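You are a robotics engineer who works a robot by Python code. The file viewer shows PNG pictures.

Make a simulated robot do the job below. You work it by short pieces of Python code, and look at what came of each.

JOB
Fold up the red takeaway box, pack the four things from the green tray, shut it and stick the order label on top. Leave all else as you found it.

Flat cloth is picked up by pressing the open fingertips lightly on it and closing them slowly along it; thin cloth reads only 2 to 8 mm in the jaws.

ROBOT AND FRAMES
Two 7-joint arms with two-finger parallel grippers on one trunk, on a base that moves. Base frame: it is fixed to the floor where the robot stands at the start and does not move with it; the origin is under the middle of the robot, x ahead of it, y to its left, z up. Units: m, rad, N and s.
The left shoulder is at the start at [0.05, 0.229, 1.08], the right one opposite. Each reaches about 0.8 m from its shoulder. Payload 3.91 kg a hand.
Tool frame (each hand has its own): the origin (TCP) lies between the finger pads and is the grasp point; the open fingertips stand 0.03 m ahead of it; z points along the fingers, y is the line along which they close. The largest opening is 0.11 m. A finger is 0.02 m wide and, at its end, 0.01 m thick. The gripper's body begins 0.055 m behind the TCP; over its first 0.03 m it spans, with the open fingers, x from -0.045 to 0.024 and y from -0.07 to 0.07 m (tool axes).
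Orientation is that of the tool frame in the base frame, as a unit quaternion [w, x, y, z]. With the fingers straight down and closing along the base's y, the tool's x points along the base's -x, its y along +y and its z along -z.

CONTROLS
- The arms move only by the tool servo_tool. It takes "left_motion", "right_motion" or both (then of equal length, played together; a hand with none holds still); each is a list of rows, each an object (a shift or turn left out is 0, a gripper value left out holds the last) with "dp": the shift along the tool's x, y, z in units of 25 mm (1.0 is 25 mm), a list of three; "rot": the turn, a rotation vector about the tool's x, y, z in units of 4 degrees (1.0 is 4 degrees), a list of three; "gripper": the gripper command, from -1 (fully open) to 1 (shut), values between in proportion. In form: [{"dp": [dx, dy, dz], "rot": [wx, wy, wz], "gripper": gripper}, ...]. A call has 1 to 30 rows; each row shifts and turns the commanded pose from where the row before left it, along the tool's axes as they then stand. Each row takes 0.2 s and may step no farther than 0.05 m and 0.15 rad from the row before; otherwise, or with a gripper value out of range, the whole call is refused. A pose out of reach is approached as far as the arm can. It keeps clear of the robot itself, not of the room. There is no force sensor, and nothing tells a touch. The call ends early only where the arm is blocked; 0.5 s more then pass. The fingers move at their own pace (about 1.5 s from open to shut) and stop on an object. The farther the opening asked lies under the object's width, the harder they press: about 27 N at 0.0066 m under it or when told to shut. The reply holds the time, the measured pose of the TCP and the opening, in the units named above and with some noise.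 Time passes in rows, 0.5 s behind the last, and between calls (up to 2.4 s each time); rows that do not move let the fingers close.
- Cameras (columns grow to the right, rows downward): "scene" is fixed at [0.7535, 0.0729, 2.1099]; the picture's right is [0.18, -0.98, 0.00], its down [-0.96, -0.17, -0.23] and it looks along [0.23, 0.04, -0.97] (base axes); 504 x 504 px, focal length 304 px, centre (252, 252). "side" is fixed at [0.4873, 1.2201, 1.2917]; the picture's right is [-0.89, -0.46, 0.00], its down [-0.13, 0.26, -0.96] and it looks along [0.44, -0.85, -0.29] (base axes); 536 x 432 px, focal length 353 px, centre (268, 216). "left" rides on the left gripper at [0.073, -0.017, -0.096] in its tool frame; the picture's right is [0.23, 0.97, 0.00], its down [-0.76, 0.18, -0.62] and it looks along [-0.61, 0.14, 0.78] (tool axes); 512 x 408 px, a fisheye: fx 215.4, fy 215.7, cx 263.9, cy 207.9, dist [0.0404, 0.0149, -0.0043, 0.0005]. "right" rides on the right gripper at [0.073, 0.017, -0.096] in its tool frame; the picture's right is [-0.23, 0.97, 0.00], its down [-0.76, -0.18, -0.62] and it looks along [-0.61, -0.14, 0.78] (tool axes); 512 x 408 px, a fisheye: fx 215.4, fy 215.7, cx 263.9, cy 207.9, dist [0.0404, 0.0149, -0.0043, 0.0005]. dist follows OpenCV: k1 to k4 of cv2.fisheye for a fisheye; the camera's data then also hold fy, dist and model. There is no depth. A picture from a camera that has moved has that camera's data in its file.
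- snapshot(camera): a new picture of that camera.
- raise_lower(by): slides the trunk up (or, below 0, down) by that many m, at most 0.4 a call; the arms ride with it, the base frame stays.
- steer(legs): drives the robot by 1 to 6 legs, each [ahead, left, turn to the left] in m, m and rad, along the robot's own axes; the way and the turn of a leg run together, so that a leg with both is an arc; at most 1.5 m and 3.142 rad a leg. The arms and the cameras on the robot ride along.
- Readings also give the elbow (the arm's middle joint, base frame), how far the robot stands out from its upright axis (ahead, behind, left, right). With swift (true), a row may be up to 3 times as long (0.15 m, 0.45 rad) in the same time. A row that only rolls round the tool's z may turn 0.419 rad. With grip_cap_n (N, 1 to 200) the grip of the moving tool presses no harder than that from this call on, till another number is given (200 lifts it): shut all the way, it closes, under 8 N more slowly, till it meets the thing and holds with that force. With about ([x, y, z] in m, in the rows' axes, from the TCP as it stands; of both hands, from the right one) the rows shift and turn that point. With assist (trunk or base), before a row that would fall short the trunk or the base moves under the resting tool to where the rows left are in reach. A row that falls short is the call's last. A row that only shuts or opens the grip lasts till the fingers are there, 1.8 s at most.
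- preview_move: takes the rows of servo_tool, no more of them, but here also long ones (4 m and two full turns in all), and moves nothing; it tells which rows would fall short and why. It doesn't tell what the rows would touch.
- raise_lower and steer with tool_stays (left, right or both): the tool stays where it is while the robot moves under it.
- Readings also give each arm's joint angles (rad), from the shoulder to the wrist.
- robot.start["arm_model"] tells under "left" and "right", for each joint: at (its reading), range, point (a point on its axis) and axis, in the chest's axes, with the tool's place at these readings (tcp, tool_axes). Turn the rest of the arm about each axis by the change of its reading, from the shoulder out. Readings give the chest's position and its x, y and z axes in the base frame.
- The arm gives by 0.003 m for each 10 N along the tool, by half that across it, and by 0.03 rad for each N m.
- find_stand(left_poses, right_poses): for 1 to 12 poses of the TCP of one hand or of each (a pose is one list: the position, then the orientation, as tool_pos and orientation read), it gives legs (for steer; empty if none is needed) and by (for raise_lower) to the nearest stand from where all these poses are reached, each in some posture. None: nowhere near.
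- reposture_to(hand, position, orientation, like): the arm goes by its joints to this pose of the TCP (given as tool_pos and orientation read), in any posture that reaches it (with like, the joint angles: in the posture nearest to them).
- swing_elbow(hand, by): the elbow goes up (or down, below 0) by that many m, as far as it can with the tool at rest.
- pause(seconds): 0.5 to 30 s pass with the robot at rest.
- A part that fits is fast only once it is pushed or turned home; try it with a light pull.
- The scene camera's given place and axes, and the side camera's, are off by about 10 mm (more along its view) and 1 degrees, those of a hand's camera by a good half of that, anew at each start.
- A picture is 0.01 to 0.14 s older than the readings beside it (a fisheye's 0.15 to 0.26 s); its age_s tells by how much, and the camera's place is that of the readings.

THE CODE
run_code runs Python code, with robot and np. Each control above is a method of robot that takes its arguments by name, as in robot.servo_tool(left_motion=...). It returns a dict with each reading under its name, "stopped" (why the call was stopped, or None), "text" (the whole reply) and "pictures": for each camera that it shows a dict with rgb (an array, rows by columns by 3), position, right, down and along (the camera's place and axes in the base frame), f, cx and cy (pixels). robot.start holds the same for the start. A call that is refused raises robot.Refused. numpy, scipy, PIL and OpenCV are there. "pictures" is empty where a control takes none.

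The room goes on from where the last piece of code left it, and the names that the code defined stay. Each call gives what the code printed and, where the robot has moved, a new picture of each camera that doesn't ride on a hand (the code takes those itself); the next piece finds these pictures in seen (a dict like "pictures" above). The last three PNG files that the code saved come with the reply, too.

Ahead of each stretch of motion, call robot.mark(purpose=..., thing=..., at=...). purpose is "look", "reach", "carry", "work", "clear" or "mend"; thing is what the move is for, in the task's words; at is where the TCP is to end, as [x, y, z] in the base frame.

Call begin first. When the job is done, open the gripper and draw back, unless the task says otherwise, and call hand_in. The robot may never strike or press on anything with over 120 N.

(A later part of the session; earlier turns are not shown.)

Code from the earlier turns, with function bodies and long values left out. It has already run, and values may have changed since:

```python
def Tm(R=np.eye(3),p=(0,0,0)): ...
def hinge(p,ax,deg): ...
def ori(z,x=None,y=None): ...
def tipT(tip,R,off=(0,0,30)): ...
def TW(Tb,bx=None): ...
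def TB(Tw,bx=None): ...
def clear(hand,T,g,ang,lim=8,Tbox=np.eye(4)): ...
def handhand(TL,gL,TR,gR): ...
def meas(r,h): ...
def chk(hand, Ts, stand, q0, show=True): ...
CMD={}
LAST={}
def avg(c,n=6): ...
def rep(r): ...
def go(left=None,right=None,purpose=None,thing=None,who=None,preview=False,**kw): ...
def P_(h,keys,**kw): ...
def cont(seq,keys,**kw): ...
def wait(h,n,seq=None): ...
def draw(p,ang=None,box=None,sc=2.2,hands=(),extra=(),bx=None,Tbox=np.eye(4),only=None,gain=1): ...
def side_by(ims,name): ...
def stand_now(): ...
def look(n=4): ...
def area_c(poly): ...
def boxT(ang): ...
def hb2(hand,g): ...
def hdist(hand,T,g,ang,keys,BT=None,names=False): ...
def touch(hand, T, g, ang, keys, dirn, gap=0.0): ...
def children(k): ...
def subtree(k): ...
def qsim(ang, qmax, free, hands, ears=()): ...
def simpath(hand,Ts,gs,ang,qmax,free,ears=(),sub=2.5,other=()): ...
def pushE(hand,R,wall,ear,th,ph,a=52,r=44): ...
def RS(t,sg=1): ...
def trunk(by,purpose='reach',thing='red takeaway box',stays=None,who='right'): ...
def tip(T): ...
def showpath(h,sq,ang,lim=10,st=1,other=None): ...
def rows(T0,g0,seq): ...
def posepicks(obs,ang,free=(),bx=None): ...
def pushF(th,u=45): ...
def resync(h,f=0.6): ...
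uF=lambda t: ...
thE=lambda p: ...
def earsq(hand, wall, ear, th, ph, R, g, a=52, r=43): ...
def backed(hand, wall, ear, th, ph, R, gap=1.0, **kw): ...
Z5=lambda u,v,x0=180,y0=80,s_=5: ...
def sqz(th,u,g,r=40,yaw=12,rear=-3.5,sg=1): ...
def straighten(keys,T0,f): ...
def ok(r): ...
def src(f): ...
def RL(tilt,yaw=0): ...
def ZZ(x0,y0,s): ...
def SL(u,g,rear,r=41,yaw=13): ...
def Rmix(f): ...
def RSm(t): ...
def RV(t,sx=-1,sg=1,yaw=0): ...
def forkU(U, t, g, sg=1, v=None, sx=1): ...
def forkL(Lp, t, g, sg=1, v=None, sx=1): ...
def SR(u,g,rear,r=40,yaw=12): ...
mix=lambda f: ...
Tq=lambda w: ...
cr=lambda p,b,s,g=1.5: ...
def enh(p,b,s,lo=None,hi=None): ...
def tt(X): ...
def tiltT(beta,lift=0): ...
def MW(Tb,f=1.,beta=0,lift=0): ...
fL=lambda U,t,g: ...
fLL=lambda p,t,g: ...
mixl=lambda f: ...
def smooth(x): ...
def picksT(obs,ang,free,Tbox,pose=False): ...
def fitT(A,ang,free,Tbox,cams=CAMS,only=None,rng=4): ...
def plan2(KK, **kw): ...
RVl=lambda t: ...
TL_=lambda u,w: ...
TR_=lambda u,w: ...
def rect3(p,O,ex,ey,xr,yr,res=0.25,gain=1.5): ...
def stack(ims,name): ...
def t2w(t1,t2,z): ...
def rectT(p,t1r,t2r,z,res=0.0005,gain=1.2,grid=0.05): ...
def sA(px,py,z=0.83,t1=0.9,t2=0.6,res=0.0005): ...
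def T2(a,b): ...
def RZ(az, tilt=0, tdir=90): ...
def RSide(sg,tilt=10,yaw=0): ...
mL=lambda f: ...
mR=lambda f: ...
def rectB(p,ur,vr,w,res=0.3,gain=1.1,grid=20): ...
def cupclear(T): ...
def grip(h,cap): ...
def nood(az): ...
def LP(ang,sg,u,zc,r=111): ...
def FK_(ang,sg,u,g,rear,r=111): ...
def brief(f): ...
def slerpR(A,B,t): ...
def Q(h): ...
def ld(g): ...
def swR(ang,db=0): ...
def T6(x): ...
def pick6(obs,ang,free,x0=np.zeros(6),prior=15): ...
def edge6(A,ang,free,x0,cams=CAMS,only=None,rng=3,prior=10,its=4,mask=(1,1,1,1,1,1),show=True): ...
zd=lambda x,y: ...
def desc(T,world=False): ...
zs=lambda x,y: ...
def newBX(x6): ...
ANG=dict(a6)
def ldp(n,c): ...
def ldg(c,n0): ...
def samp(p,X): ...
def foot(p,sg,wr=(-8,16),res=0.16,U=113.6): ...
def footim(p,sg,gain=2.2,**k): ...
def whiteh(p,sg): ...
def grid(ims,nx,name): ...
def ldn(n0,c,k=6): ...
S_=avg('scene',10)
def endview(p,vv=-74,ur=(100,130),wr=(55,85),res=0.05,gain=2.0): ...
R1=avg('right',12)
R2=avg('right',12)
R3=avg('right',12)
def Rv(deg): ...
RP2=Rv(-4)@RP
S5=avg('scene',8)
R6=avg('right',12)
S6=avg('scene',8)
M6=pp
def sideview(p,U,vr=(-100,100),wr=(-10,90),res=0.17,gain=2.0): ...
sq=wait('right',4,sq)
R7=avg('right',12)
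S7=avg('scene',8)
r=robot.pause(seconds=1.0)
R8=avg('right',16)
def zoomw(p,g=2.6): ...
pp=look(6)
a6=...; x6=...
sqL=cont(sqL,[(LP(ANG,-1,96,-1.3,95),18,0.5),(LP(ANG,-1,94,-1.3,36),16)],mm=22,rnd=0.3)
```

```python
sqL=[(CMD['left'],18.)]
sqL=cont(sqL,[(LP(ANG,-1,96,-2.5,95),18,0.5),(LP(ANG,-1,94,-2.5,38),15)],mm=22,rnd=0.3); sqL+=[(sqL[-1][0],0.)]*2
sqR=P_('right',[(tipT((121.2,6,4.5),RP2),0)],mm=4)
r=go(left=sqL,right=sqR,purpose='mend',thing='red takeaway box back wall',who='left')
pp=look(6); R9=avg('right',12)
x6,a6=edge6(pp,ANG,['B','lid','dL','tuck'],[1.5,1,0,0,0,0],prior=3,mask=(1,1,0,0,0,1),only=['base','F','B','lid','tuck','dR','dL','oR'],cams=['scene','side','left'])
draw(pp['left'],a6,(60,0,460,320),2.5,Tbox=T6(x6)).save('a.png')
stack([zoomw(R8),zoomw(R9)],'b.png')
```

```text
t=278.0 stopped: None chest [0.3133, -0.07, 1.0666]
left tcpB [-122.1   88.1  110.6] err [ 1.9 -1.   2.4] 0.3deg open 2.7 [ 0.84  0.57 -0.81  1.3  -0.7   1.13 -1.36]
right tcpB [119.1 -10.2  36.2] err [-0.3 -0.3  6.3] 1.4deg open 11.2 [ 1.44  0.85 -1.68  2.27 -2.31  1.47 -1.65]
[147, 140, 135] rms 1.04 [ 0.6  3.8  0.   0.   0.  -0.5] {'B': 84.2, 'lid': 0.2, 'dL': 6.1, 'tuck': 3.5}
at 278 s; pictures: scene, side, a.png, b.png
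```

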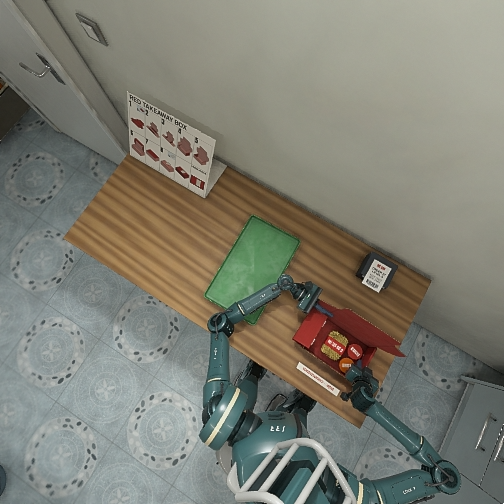

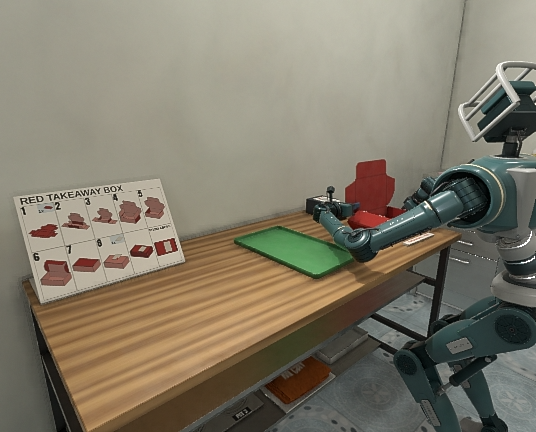

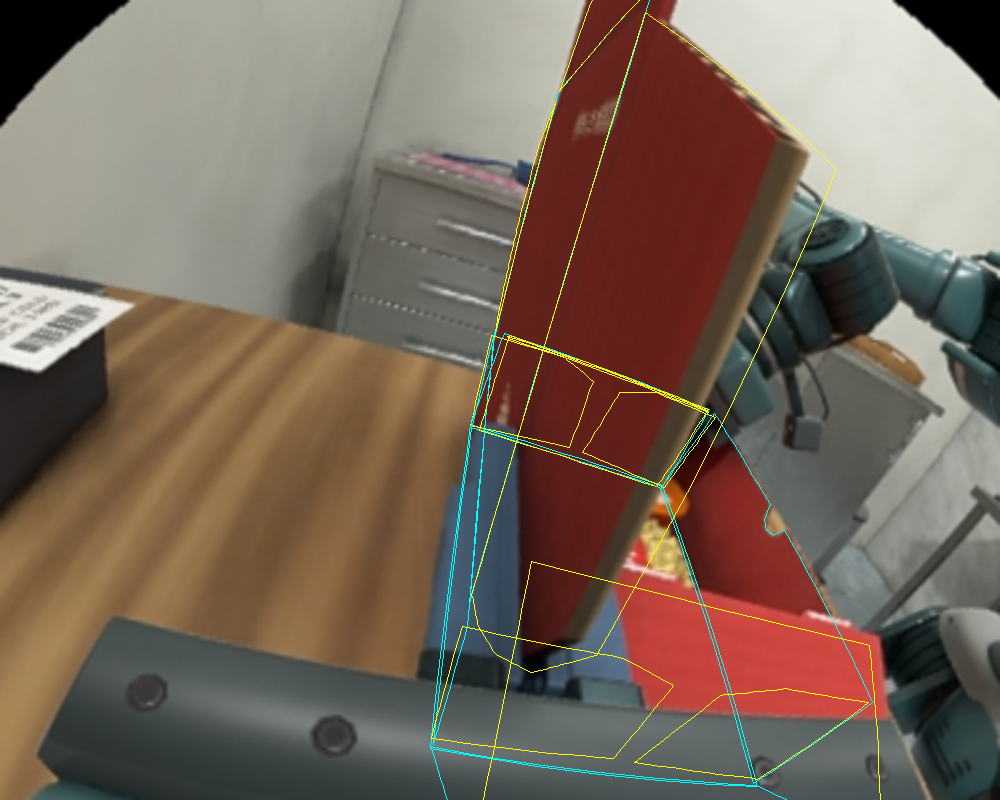

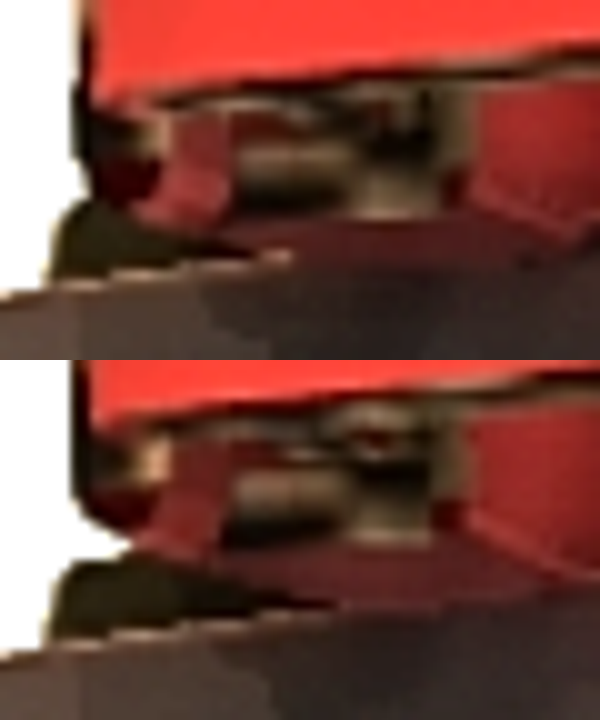

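```python
TL0=TB(CMD['left'])
HB=lambda d:hinge((0,77.1,-1.3),(1,0,0),d)
k1=Tm(p=(0,0,-2.5))@TL0; k2=Tm(p=(0,-1.0,-3.2))@HB(5.8)@TL0
print(desc(TL0),desc(k2))
sqL=[(CMD['left'],0.)]+P_('left',[(k1,0),(k2,0)],mm=3.5,deg=2)
sqR=P_('right',[(tipT((121.2,6,8.5),RP2),0)],mm=4)
r=go(left=sqL,right=sqR,purpose='mend',thing='red takeaway box back wall',who='left')
pp=look(6); R10=avg('right',12)
x6,a6=edge6(pp,dict(ANG,B=88),['B','lid','tuck'],[1,2,0,0,0,0],prior=4,mask=(1,1,0,0,0,1),only=['base','F','B','lid','tuck','dR','oR'],cams=['scene','side','left'])
draw(pp['scene'],a6,(290,290,420,400),8,Tbox=T6(x6),gain=1.4).save('a.png')
side_by([cr(R9,(130,0,400,300),2.2,2),cr(R10,(130,0,400,300),2.2,2)],'b.png')
```

```text
[-94.   89.2 108.2] z[ 1. -0. -0.] x[-0.   0.1  1. ] [-94.   77.1 105.7] z[ 1. -0. -0.] x[-0.  0.  1.]
t=279.7 stopped: None chest [0.3128, -0.0687, 1.0699]
left tcpB [-123.1   77.8  111.4] err [0.9 0.8 5.7] 0.5deg open 2.7 [ 0.81  0.6  -0.8   1.36 -0.7   1.11 -1.47]
right tcpB [119.3 -10.4  36.7] err [-0.1 -0.5  2.8] 1.6deg open 11.3 [ 1.44  0.85 -1.68  2.27 -2.32  1.46 -1.65]
[155, 112, 164] rms 1.17 [ 1.2  4.4  0.   0.   0.  -1.3] {'B': 86.0, 'lid': 4.3, 'tuck': 8.3}
at 280 s; pictures: scene, side, a.png, b.png
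```

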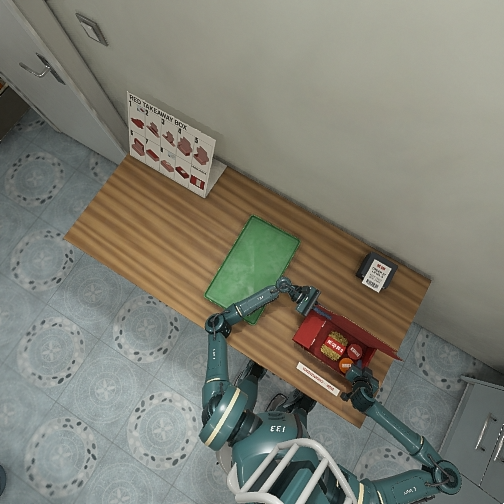

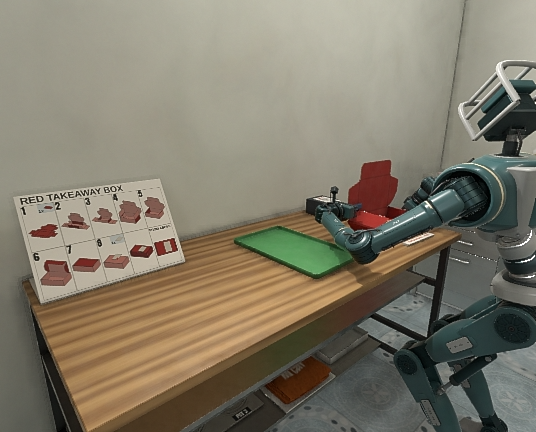

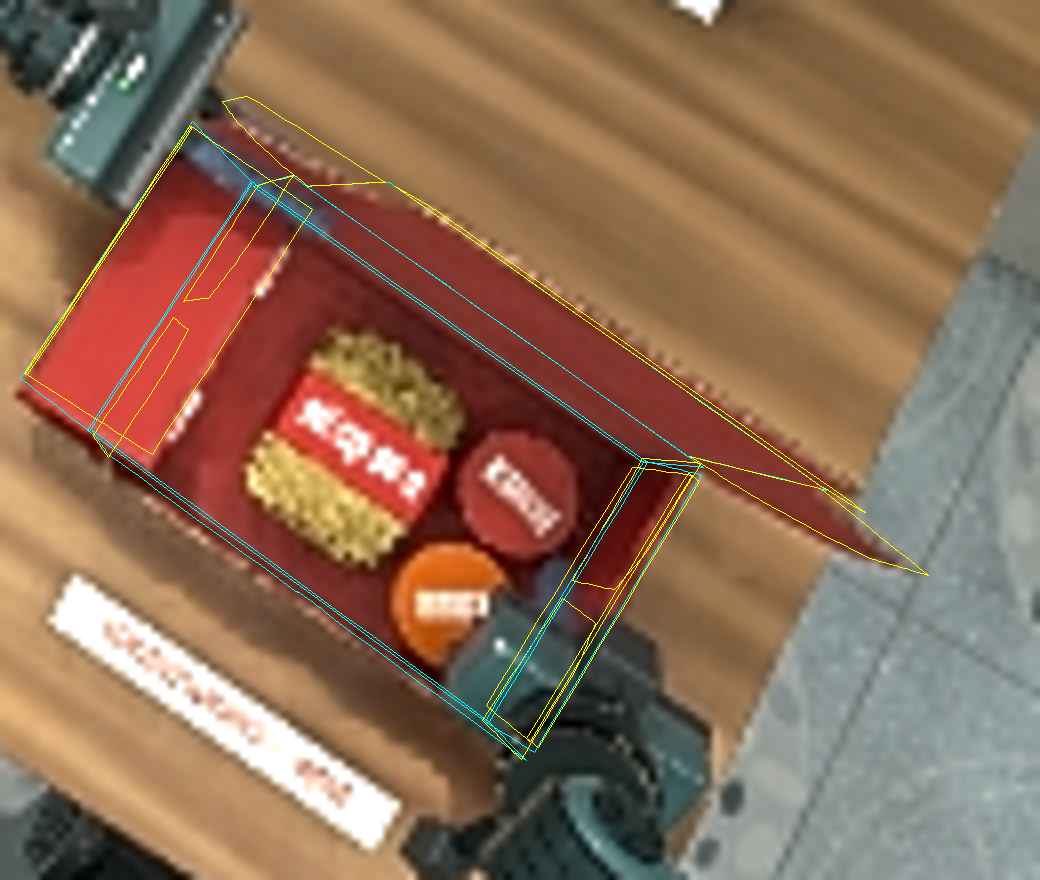

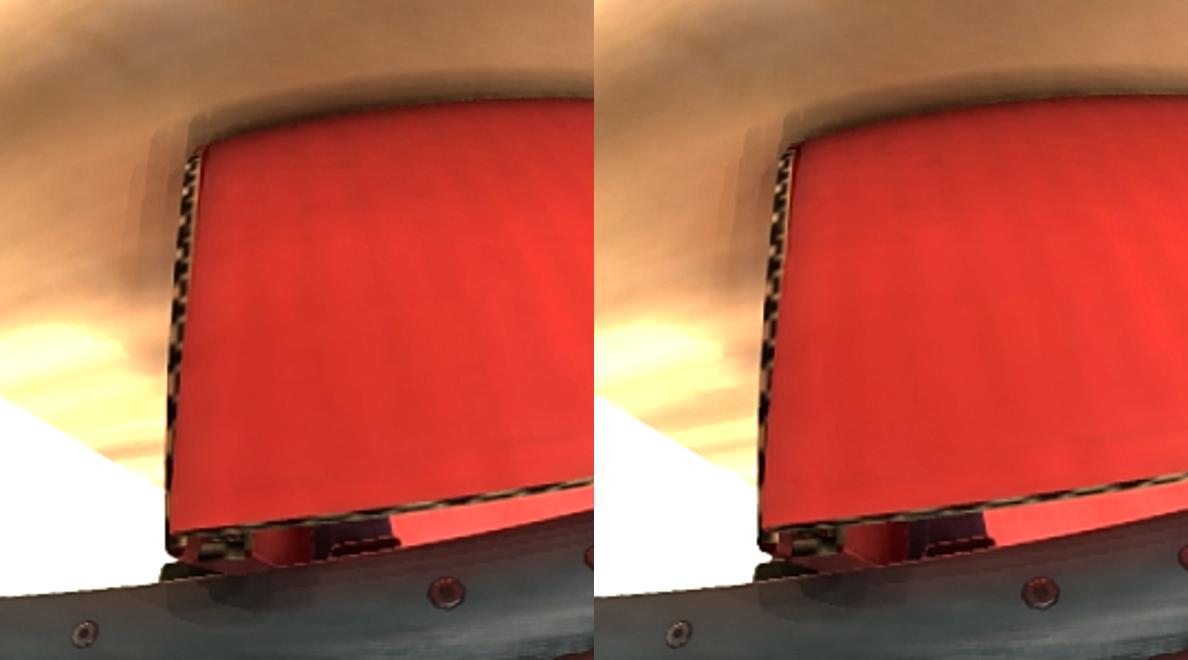

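```python
S10=avg('scene',10)
stack([rectB(S7,(-190,190),(-110,130),71,res=0.4,gain=1.6).crop((0,0,950,600)),rectB(S10,(-190,190),(-110,130),71,res=0.4,gain=1.6).crop((0,0,950,600))],'a.png')
side_by([cr(M6['side'],(335,150,425,245),6,1.6),cr(pp['side'],(335,150,425,245),6,1.6)],'b.png')
```

```text
at 280 s; pictures: a.png, b.png
```

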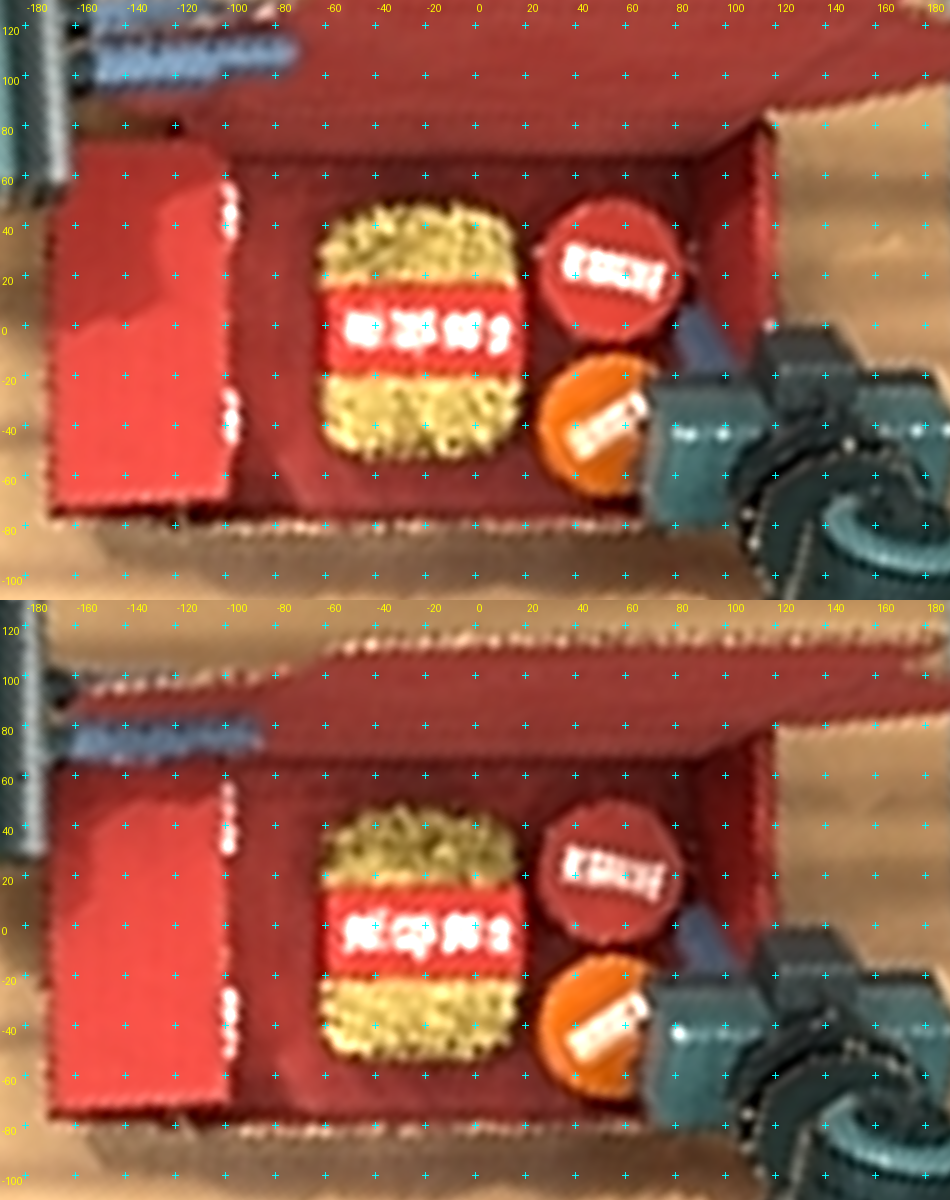

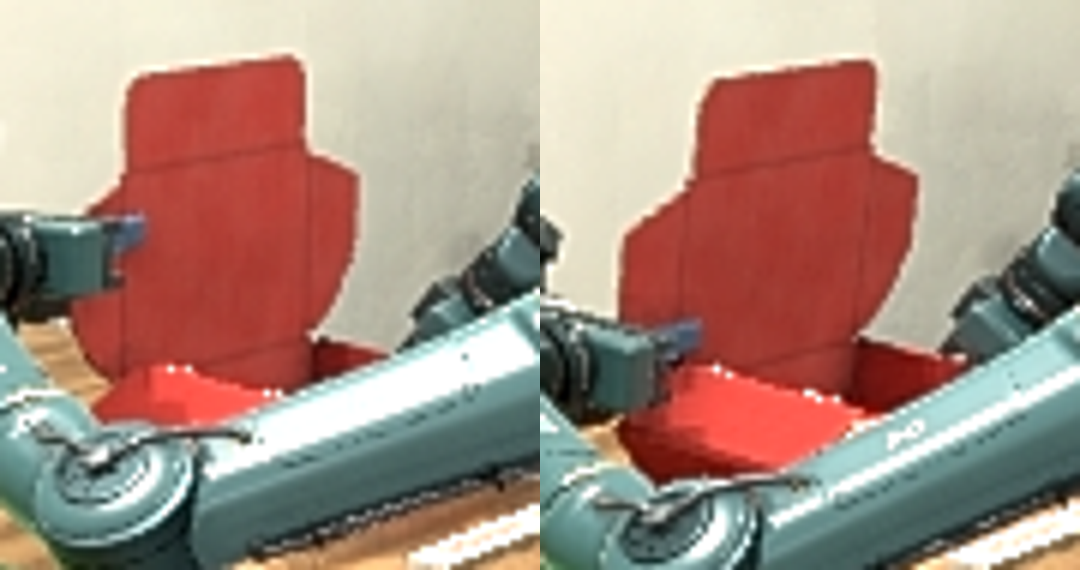

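```python
sq=P_('right',[(tipT((121.4,6,-5),RP2),0)],mm=4.5); sq=wait('right',1,sq)
r=go(right=sq,purpose='work',thing='red takeaway box right wall tabs',who='right',grip_cap_n=7)
R11=avg('right',16); S11=avg('scene',8)
print(desc(meas(LAST['r'],'right'),True))
stack([zoomw(R8),zoomw(R10),zoomw(R11)],'a.png')
side_by([rectB(x,(80,150),(-85,85),0,res=0.3,gain=2.4) for x in (S_,S7,S10,S11)],'b.png')
```

```text
t=281.0 stopped: None chest [0.3109, -0.0688, 1.0706]
left tcpB [-123.9   76.9  112.4] err [ 0.1 -0.1  6.7] 0.6deg open 2.7 [ 0.81  0.59 -0.8   1.36 -0.7   1.1  -1.47]
right tcpB [119.2 -10.3  35.9] err [-0.5 -0.4 15.5] 1.5deg open 11.2 [ 1.43  0.85 -1.68  2.27 -2.33  1.46 -1.65]
[120.2   5.3  10.3] z[ 0.04  0.52 -0.85] x[ 0.  -0.9 -0.5]
at 281 s; pictures: scene, side, a.png, b.png
```

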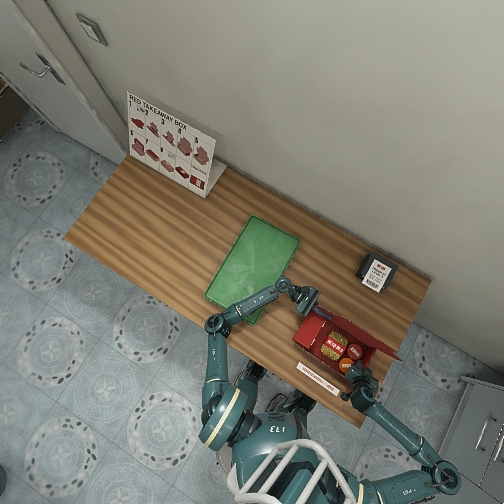

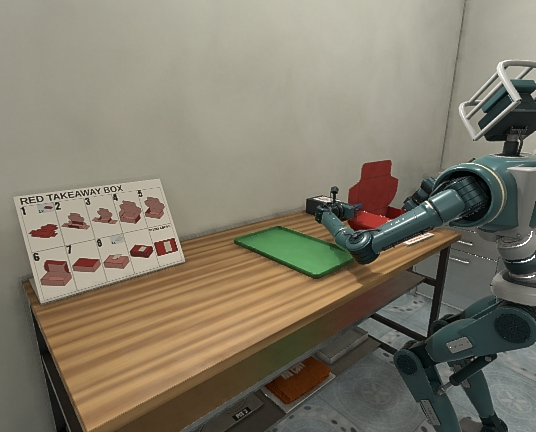

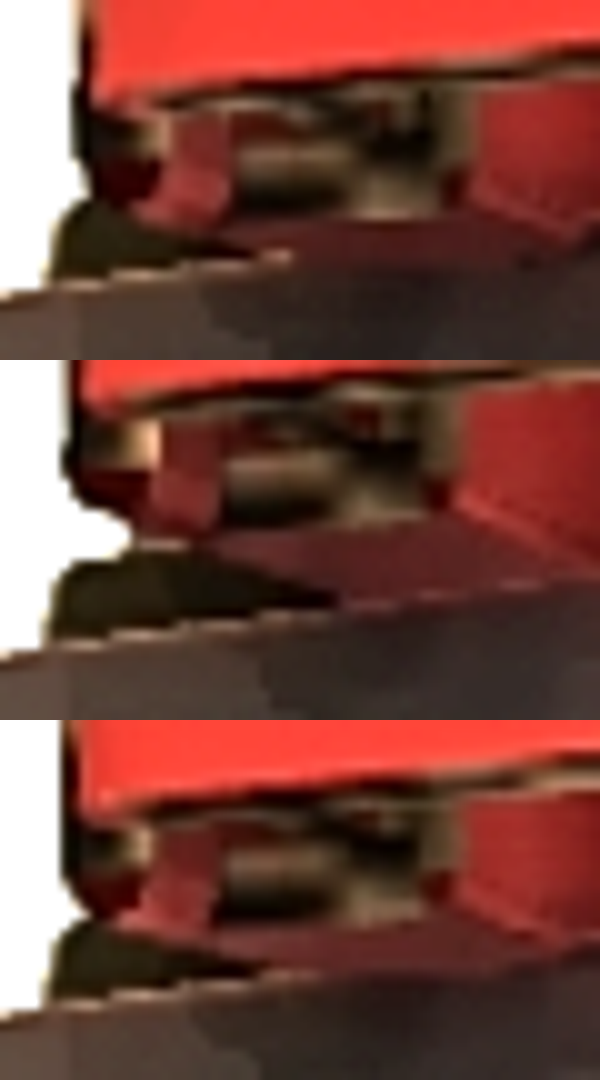

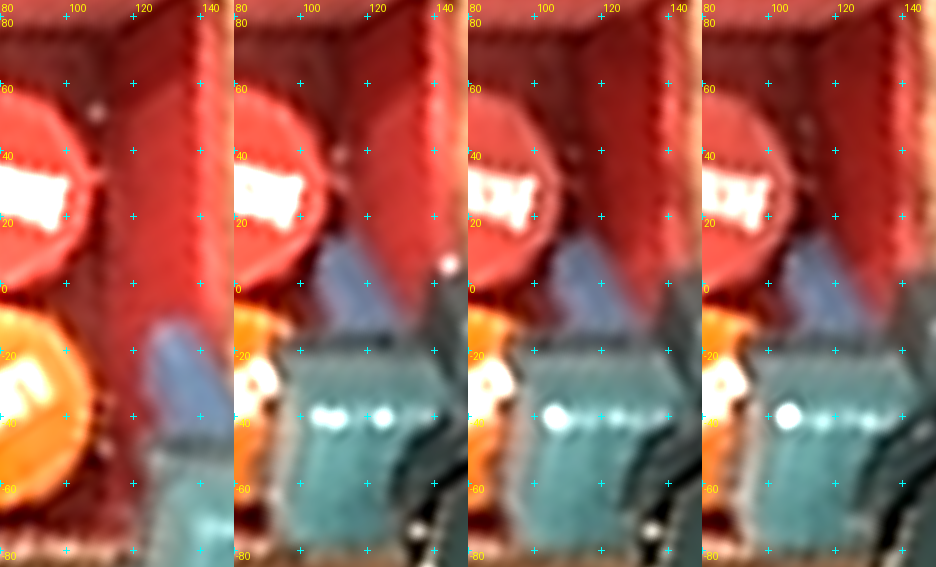

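```python
ANG.update(B=89.5,lid=0.8)
def FP(ang,u,h,zc=-1.3): return boxT(ang)['F']@tipT((u,-77.1-h,zc),ori((0,1,0),x=(1,0,0)))
TF=Tm(p=(0,1,0))@FP(ANG,-50,38); print(desc(TF))
TL1=Tm(p=(0,1.0,2.5))@TB(CMD['left']); RLs=TL1[:3,:3]
sqL=[(TW(TL1),0.),(TW(TL1),20.)]
sqL=cont(sqL,[(Tm(p=(-84,0,2))@TL1,22,0.9),(tipT((-182,52,118),RLs),24),(tipT((-150,-10,130),slerpR(RLs,TF[:3,:3],0.35)),24),(tipT((-75,-75,118),slerpR(RLs,TF[:3,:3],0.85)),24),(Tm(p=(0,1,0))@FP(ANG,-50,92),24),(Tm(p=(0,1,0))@FP(ANG,-50,58),22,0.8),(TF,14,0.7)],mm=30,deg=8,rnd=0.5)
sqL+=[(sqL[-1][0],0.)]
for T,g in sqL:
    Tb=TB(T); print(np.round(tip(Tb)),round(g),clear('left',Tb,g,ANG,lim=14),handhand(Tb,g,TB(CMD['right']),11))
go(left=sqL,preview=True)
o=chk('left',[T for T,g in sqL][::3]+[sqL[-1][0]],stand_now(),Q('left'))
```

```text
[-50.  -79.4  36.6] z[ 0.    0.09 -1.  ] x[1. 0. 0.]
[-94.  78. 108.] 0 {'lid': 'f+:-2', 'iL': 'f+:11', 'dL': 'c+:-2'} 168
[-94.  78. 108.] 20 {'lid': 'f+:8', 'iL': 'f+:11', 'dL': 'body:6'} 163
[-106.   78.  108.] 20 {'lid': 'f+:8', 'iL': 'f+:12', 'dL': 'F+:8'} 173
[-128.   78.  109.] 21 {'dL': 'F+:8'} 193
[-153.   78.  110.] 21 {'dL': 'f+:9'} 216
[-175.   73.  112.] 22 {'dL': 'f-:11'} 236
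[-180.   52.  118.] 24 {'dL': 'f-:9'} 235
[-173.   36.  121.] 24 {} 224
[-165.   21.  124.] 24 {} 212
[-157.    6.  127.] 24 {} 201
[-149.   -9.  129.] 24 {} 190
[-137.  -20.  127.] 24 {} 176
[-124.  -31.  124.] 24 {} 162
[-111.  -42.  122.] 24 {} 148
[-99. -54. 120.] 24 {} 135
[-86. -65. 119.] 24 {} 114
[-74. -75. 115.] 24 {} 79
[-60. -80. 101.] 24 {} 45
[-51. -83.  84.] 24 {} 24
[-50. -82.  61.] 22 {'F': 'f-:11'} 24
[-50. -80.  45.] 17 {'F': 'f-:8'} 25
[-50. -79.  37.] 14 {'F': 'f-:7'} 26
[-50. -79.  37.] 0 {'F': 'f-:-0'} 26
23 rows; every row is in reach
[ 0.82  0.59 -0.82  1.33 -0.69  1.12 -1.48] err 0.000 0.00 marg 0.89 j6 elb [ 0.25  0.39 -0.17] wr [ 0.53  0.26 -0.16]
[ 0.82  0.64 -0.8   1.31 -0.65  1.19 -1.5 ] err 0.000 0.00 marg 0.82 j6 elb [ 0.25  0.4  -0.17] wr [ 0.53  0.3  -0.16]
[ 0.77  0.81 -0.77  1.41 -0.59  1.23 -1.5 ] err 0.000 0.00 marg 0.78 j6 elb [ 0.22  0.44 -0.15] wr [ 0.5   0.35 -0.14]
[ 0.96  1.   -0.94  1.79 -0.88  1.05 -1.13] err 0.000 0.00 marg 0.73 j4 elb [ 0.21  0.48 -0.09] wr [ 0.45  0.31 -0.05]
[ 1.29  0.95 -1.18  2.02 -1.27  1.12 -0.61] err 0.000 0.00 marg 0.49 j4 elb [ 0.24  0.47 -0.05] wr [0.41 0.23 0.02]
[ 1.63  0.69 -1.44  2.1  -1.45  1.32 -0.18] err 0.000 0.00 marg 0.42 j4 elb [0.3  0.41 0.02] wr [0.37 0.12 0.06]
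[ 1.84  0.31 -1.72  1.99 -1.45  1.41  0.06] err 0.000 0.00 marg 0.53 j4 elb [0.34 0.31 0.08] wr [0.34 0.01 0.03]
[ 1.75  0.29 -1.79  1.98 -1.56  1.36  0.08] err 0.000 0.00 marg 0.54 j4 elb [0.35 0.3  0.05] wr [ 0.34  0.01 -0.01]
[ 1.75  0.29 -1.78  1.98 -1.56  1.36  0.08] err 0.000 0.00 marg 0.54 j4 elb [0.35 0.3  0.05] wr [ 0.34  0.01 -0.01]
at 281 s; pictures: scene, side
```

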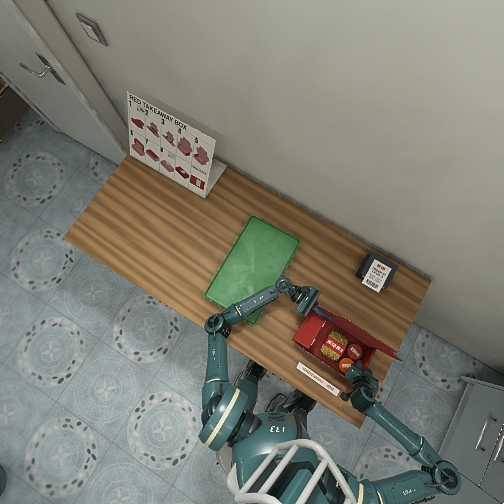

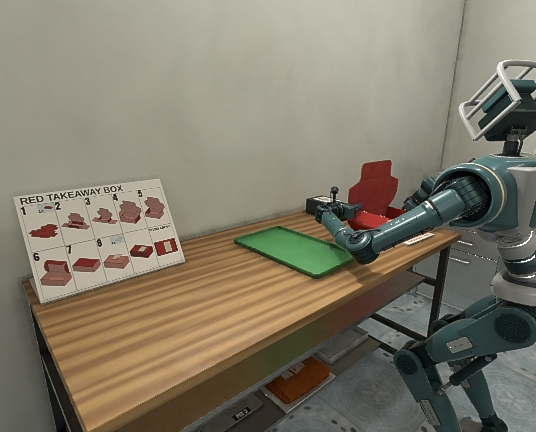

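```python
sqR=P_('right',[(tipT((121.4,6,8),RP2),0)],mm=6)
r=go(right=sqR,purpose='mend',thing='red takeaway box right wall tabs',who='right',grip_cap_n=13)
r=go(left=sqL[:2],purpose='mend',thing='red takeaway box back wall',who='left')
S12=avg('scene',10); R12=avg('right',12); L12=avg('left',4)
stack([rectB(S10,(-190,190),(30,130),71,res=0.4,gain=1.6),rectB(S12,(-190,190),(30,130),71,res=0.4,gain=1.6),rectB(S7,(-190,190),(30,130),71,res=0.4,gain=1.6)],'a.png')
stack([zoomw(R11),zoomw(R12)],'b.png')
```

```text
t=282.2 stopped: None chest [0.3127, -0.0703, 1.0692]
left tcpB [-123.6   77.1  112.4] err [0.4 0.1 6.7] 0.4deg open 2.7 [ 0.81  0.6  -0.8   1.36 -0.7   1.11 -1.46]
right tcpB [119.2 -10.7  36.1] err [-0.4 -0.8  2.7] 1.8deg open 10.9 [ 1.43  0.85 -1.68  2.27 -2.33  1.46 -1.64]
t=282.9 stopped: None chest [0.3127, -0.0704, 1.0693]
left tcpB [-124.    76.6  109.6] err [-0.  -1.4  1.4] 0.2deg open 19.9 [ 0.81  0.59 -0.81  1.35 -0.7   1.12 -1.47]
right tcpB [119.2 -10.7  36.1] err [-0.4 -0.8  2.7] 1.6deg open 10.9 [ 1.43  0.85 -1.68  2.27 -2.33  1.46 -1.64]
at 283 s; pictures: scene, side, a.png, b.png
```

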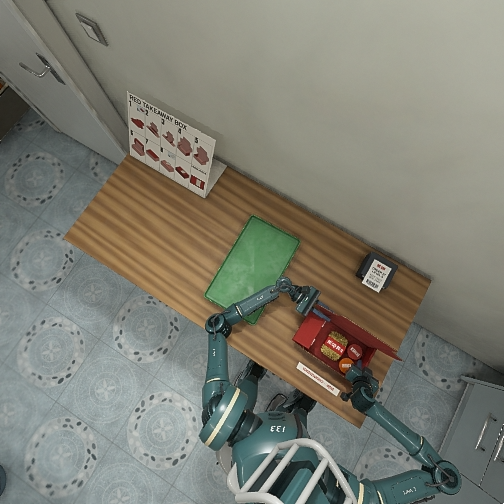

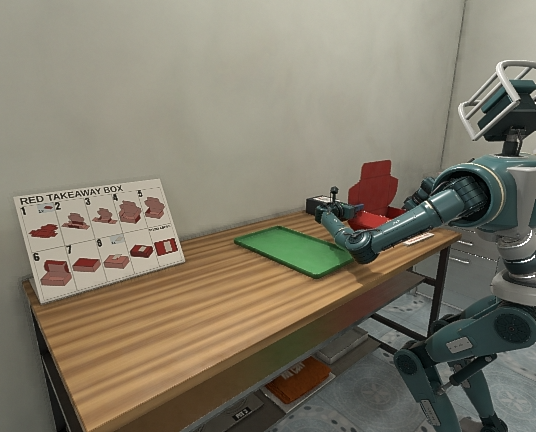

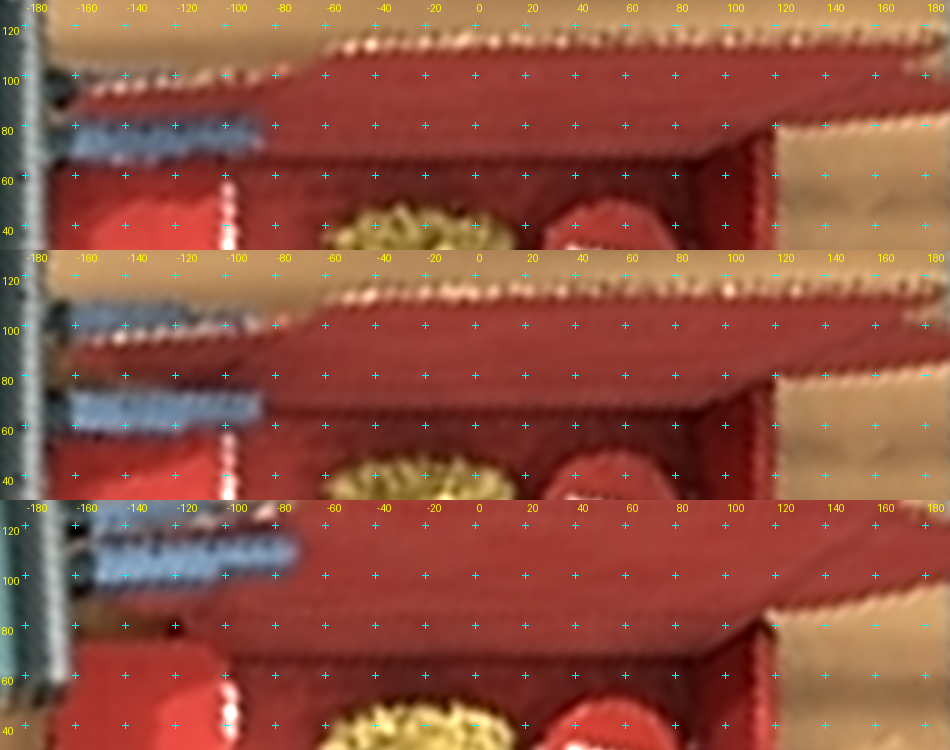

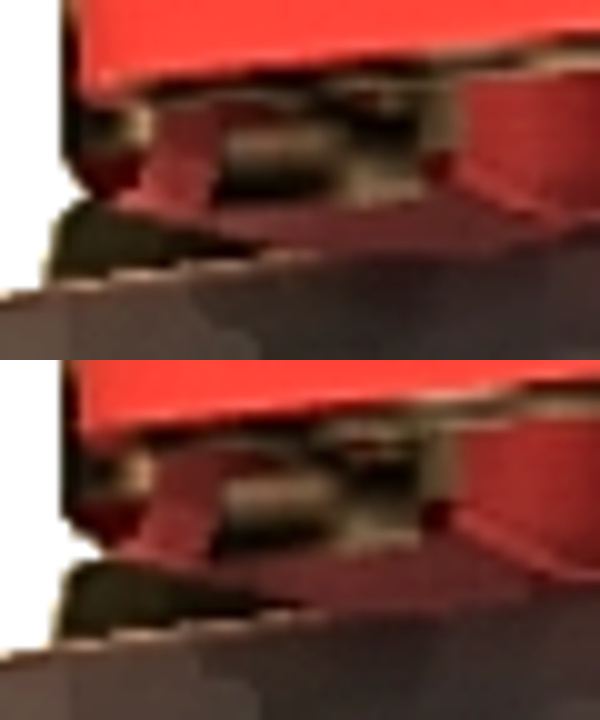

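```python
r=go(left=sqL[2:],purpose='mend',thing='red takeaway box front wall',who='left')
pp=look(5); R13=avg('right',10)
draw(pp['left'],ANG,(20,0,490,340),2.2,gain=1.2).save('a.png')
side_by([cr(R12,(130,0,500,300),1.6,2),cr(R13,(130,0,500,300),1.6,2)],'b.png')
```

```text
t=288.0 stopped: None chest [0.3129, -0.0701, 1.0672]
left tcpB [-48.8 -81.6  67.5] err [1.2 0.4 1.1] 0.3deg open 2.8 [ 1.49  0.31 -1.52  1.99 -1.72  1.64  0.07]
right tcpB [118.  -11.3  35.5] err [-1.7 -1.4  2.1] 1.6deg open 10.5 [ 1.44  0.85 -1.68  2.28 -2.33  1.46 -1.64]
at 288 s; pictures: scene, side, a.png, b.png
```

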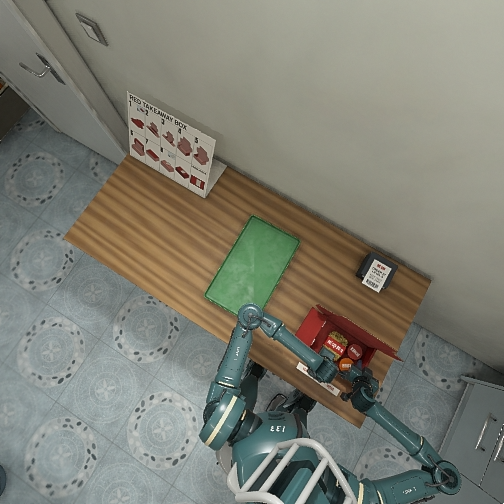

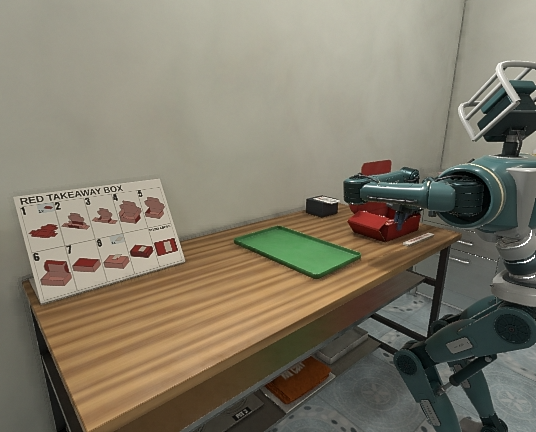

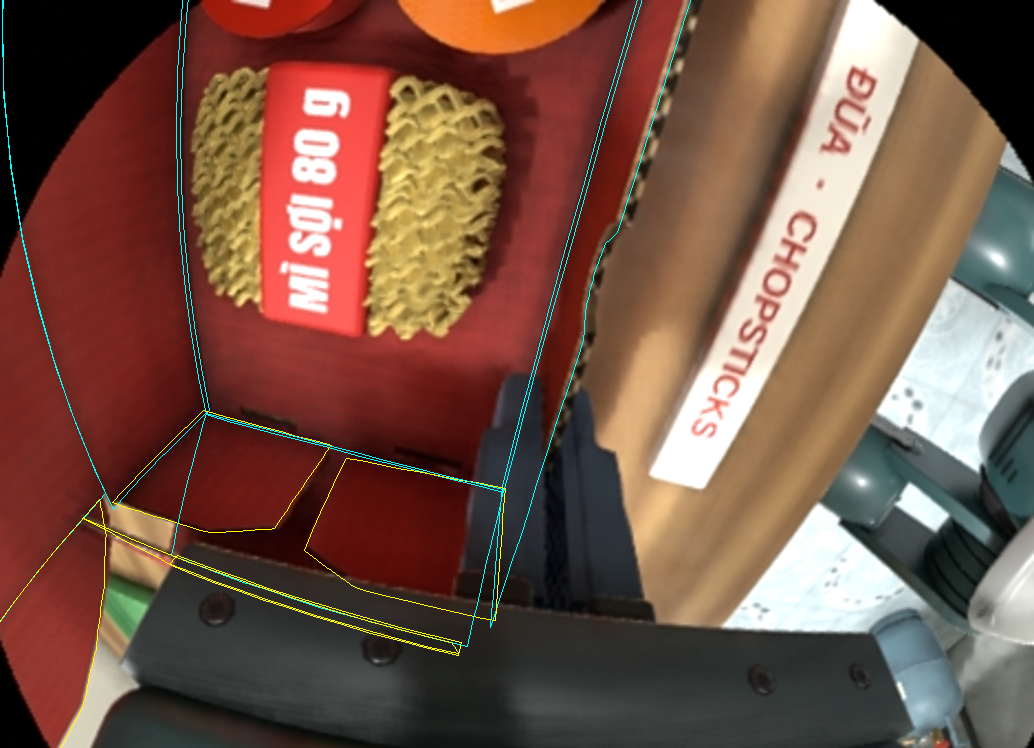

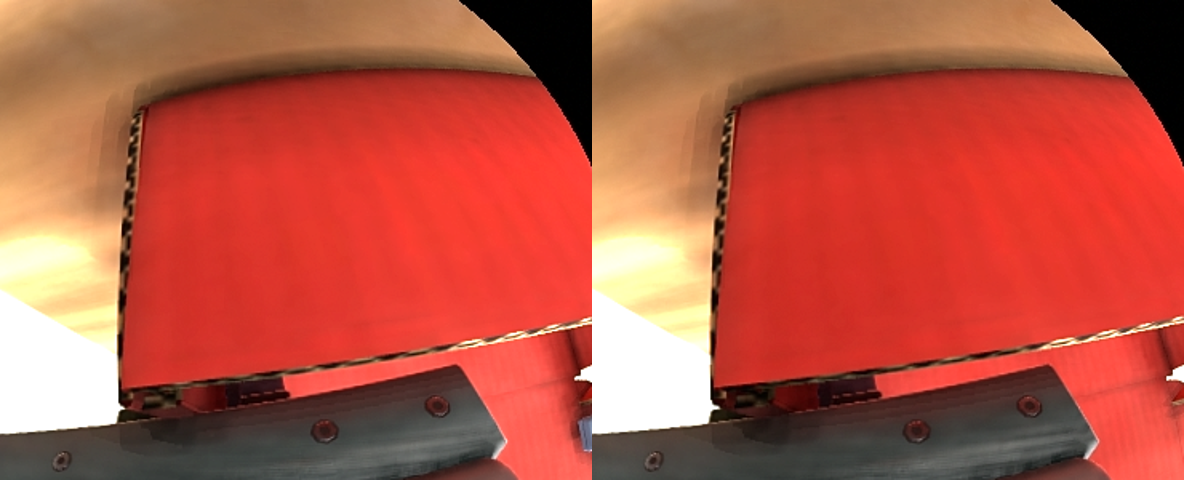

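```python
TL0=TB(CMD['left']); HF=lambda d:hinge((0,-77.1,-1.3),(-1,0,0),d)
k1=Tm(p=(0,0,-4.5))@TL0; k2=Tm(p=(0,0.5,-5))@HF(6.2)@TL0; print(desc(k2))
sqL=P_('left',[(k1,0),(k2,0)],mm=3.5,deg=2)
r=go(left=sqL,purpose='mend',thing='red takeaway box front wall',who='left')
R14=avg('right',12); L14=avg('left',5)
side_by([cr(R13,(160,0,400,300),2.4,2),cr(R14,(160,0,400,300),2.4,2)],'a.png')
stack([zoomw(R13),zoomw(R14)],'b.png')
draw(L14,dict(ANG,F=90),(20,0,490,340),2.2,gain=1.2).save('c.png')
```

```text
[-50.  -74.8  31.6] z[-0.   -0.02 -1.  ] x[1. 0. 0.]
t=289.6 stopped: None chest [0.3119, -0.0687, 1.0675]
left tcpB [-48.9 -75.7  68.5] err [ 1.1 -1.5  6.9] 0.9deg open 2.8 [ 1.47  0.31 -1.49  1.9  -1.64  1.64 -0.01]
right tcpB [118.  -11.2  35.4] err [-1.6 -1.3  2. ] 1.7deg open 10.5 [ 1.44  0.85 -1.68  2.27 -2.32  1.46 -1.65]
at 290 s; pictures: scene, side, a.png, b.png, c.png
```

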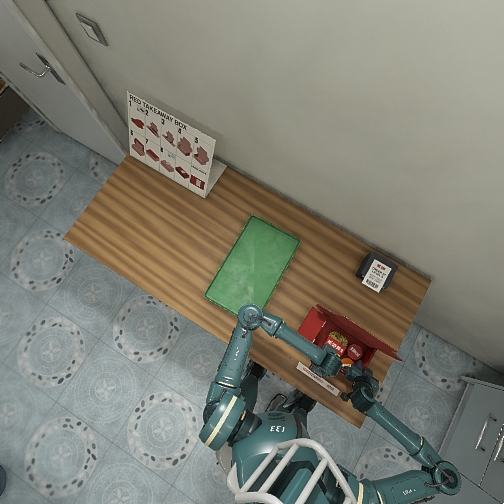

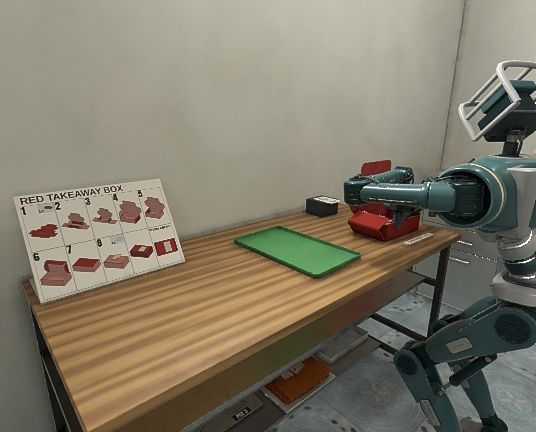

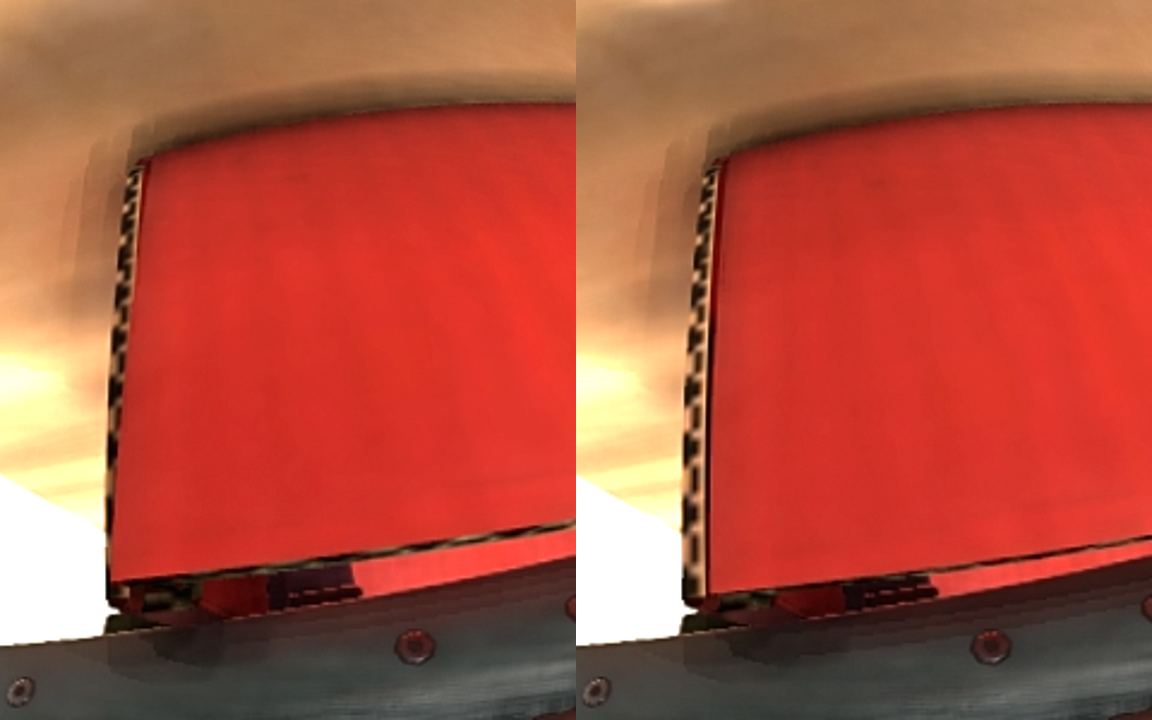

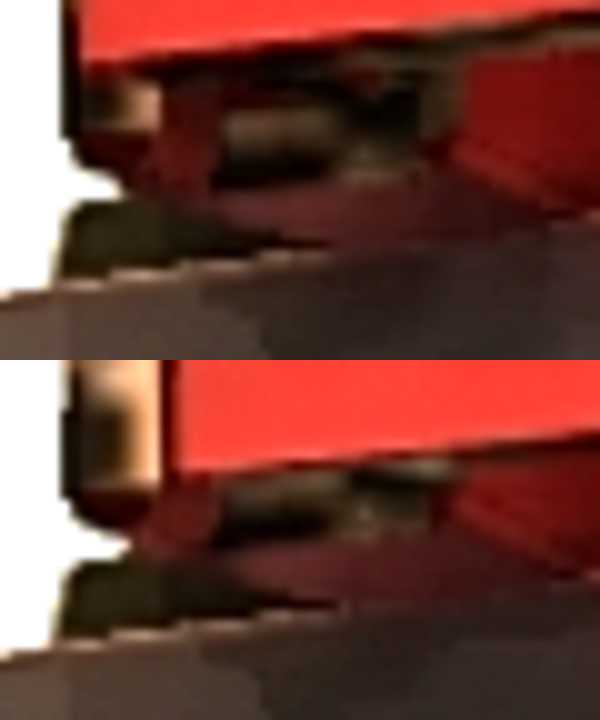

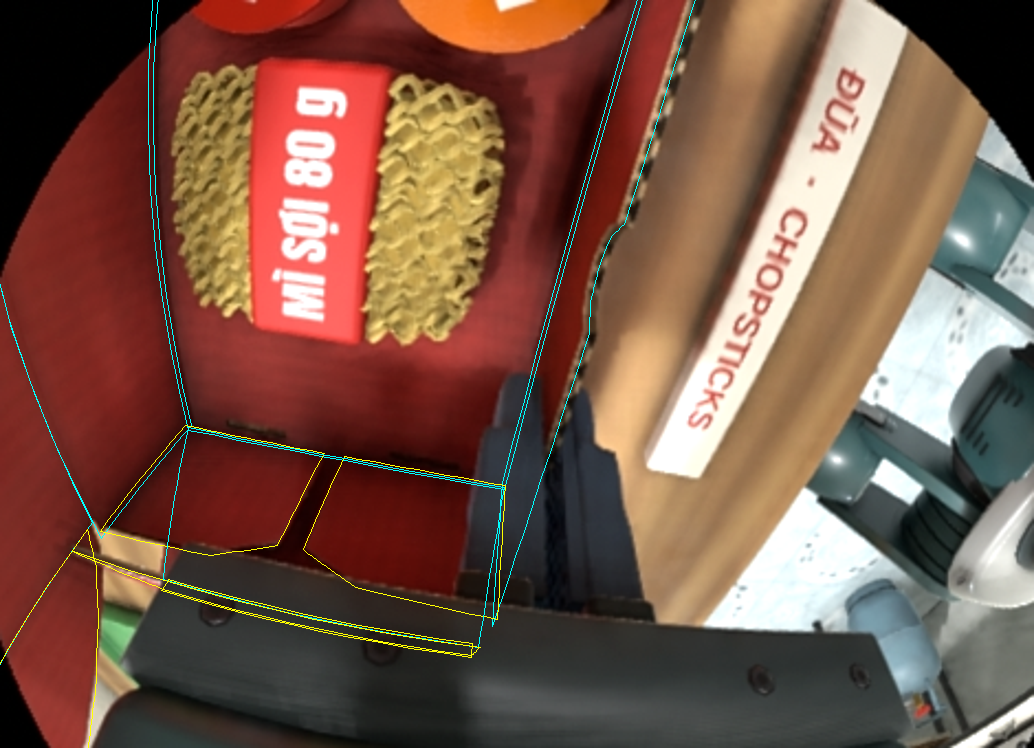

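```python
sq=P_('right',[(tipT((121.4,6,-5),RP2),0)],mm=4.5); sq=wait('right',1,sq)
r=go(right=sq,purpose='work',thing='red takeaway box right wall tabs',who='right',grip_cap_n=10)
R15=avg('right',16); S15=avg('scene',8); L15=avg('left',5)
print(desc(meas(LAST['r'],'right'),True))
stack([zoomw(R11,3.2),zoomw(R14,3.2),zoomw(R15,3.2)],'a.png')
side_by([rectB(x,(80,150),(-85,85),0,res=0.3,gain=3) for x in (S_,S11,S12,S15)],'b.png')
draw(L15,dict(ANG,F=90),(20,0,490,340),2.2,gain=1.2).save('c.png')
```

```text
t=290.8 stopped: None chest [0.3116, -0.0692, 1.0668]
left tcpB [-49.  -75.3  68.5] err [ 1.  -1.2  6.9] 0.9deg open 2.7 [ 1.47  0.31 -1.49  1.89 -1.64  1.64 -0.01]
right tcpB [118.  -11.2  35.3] err [-1.6 -1.3 14.9] 1.8deg open 10.5 [ 1.43  0.85 -1.68  2.27 -2.32  1.46 -1.65]
[119.    4.3   9.6] z[ 0.03  0.52 -0.86] x[ 0.  -0.9 -0.5]
at 291 s; pictures: scene, side, a.png, b.png, c.png
```

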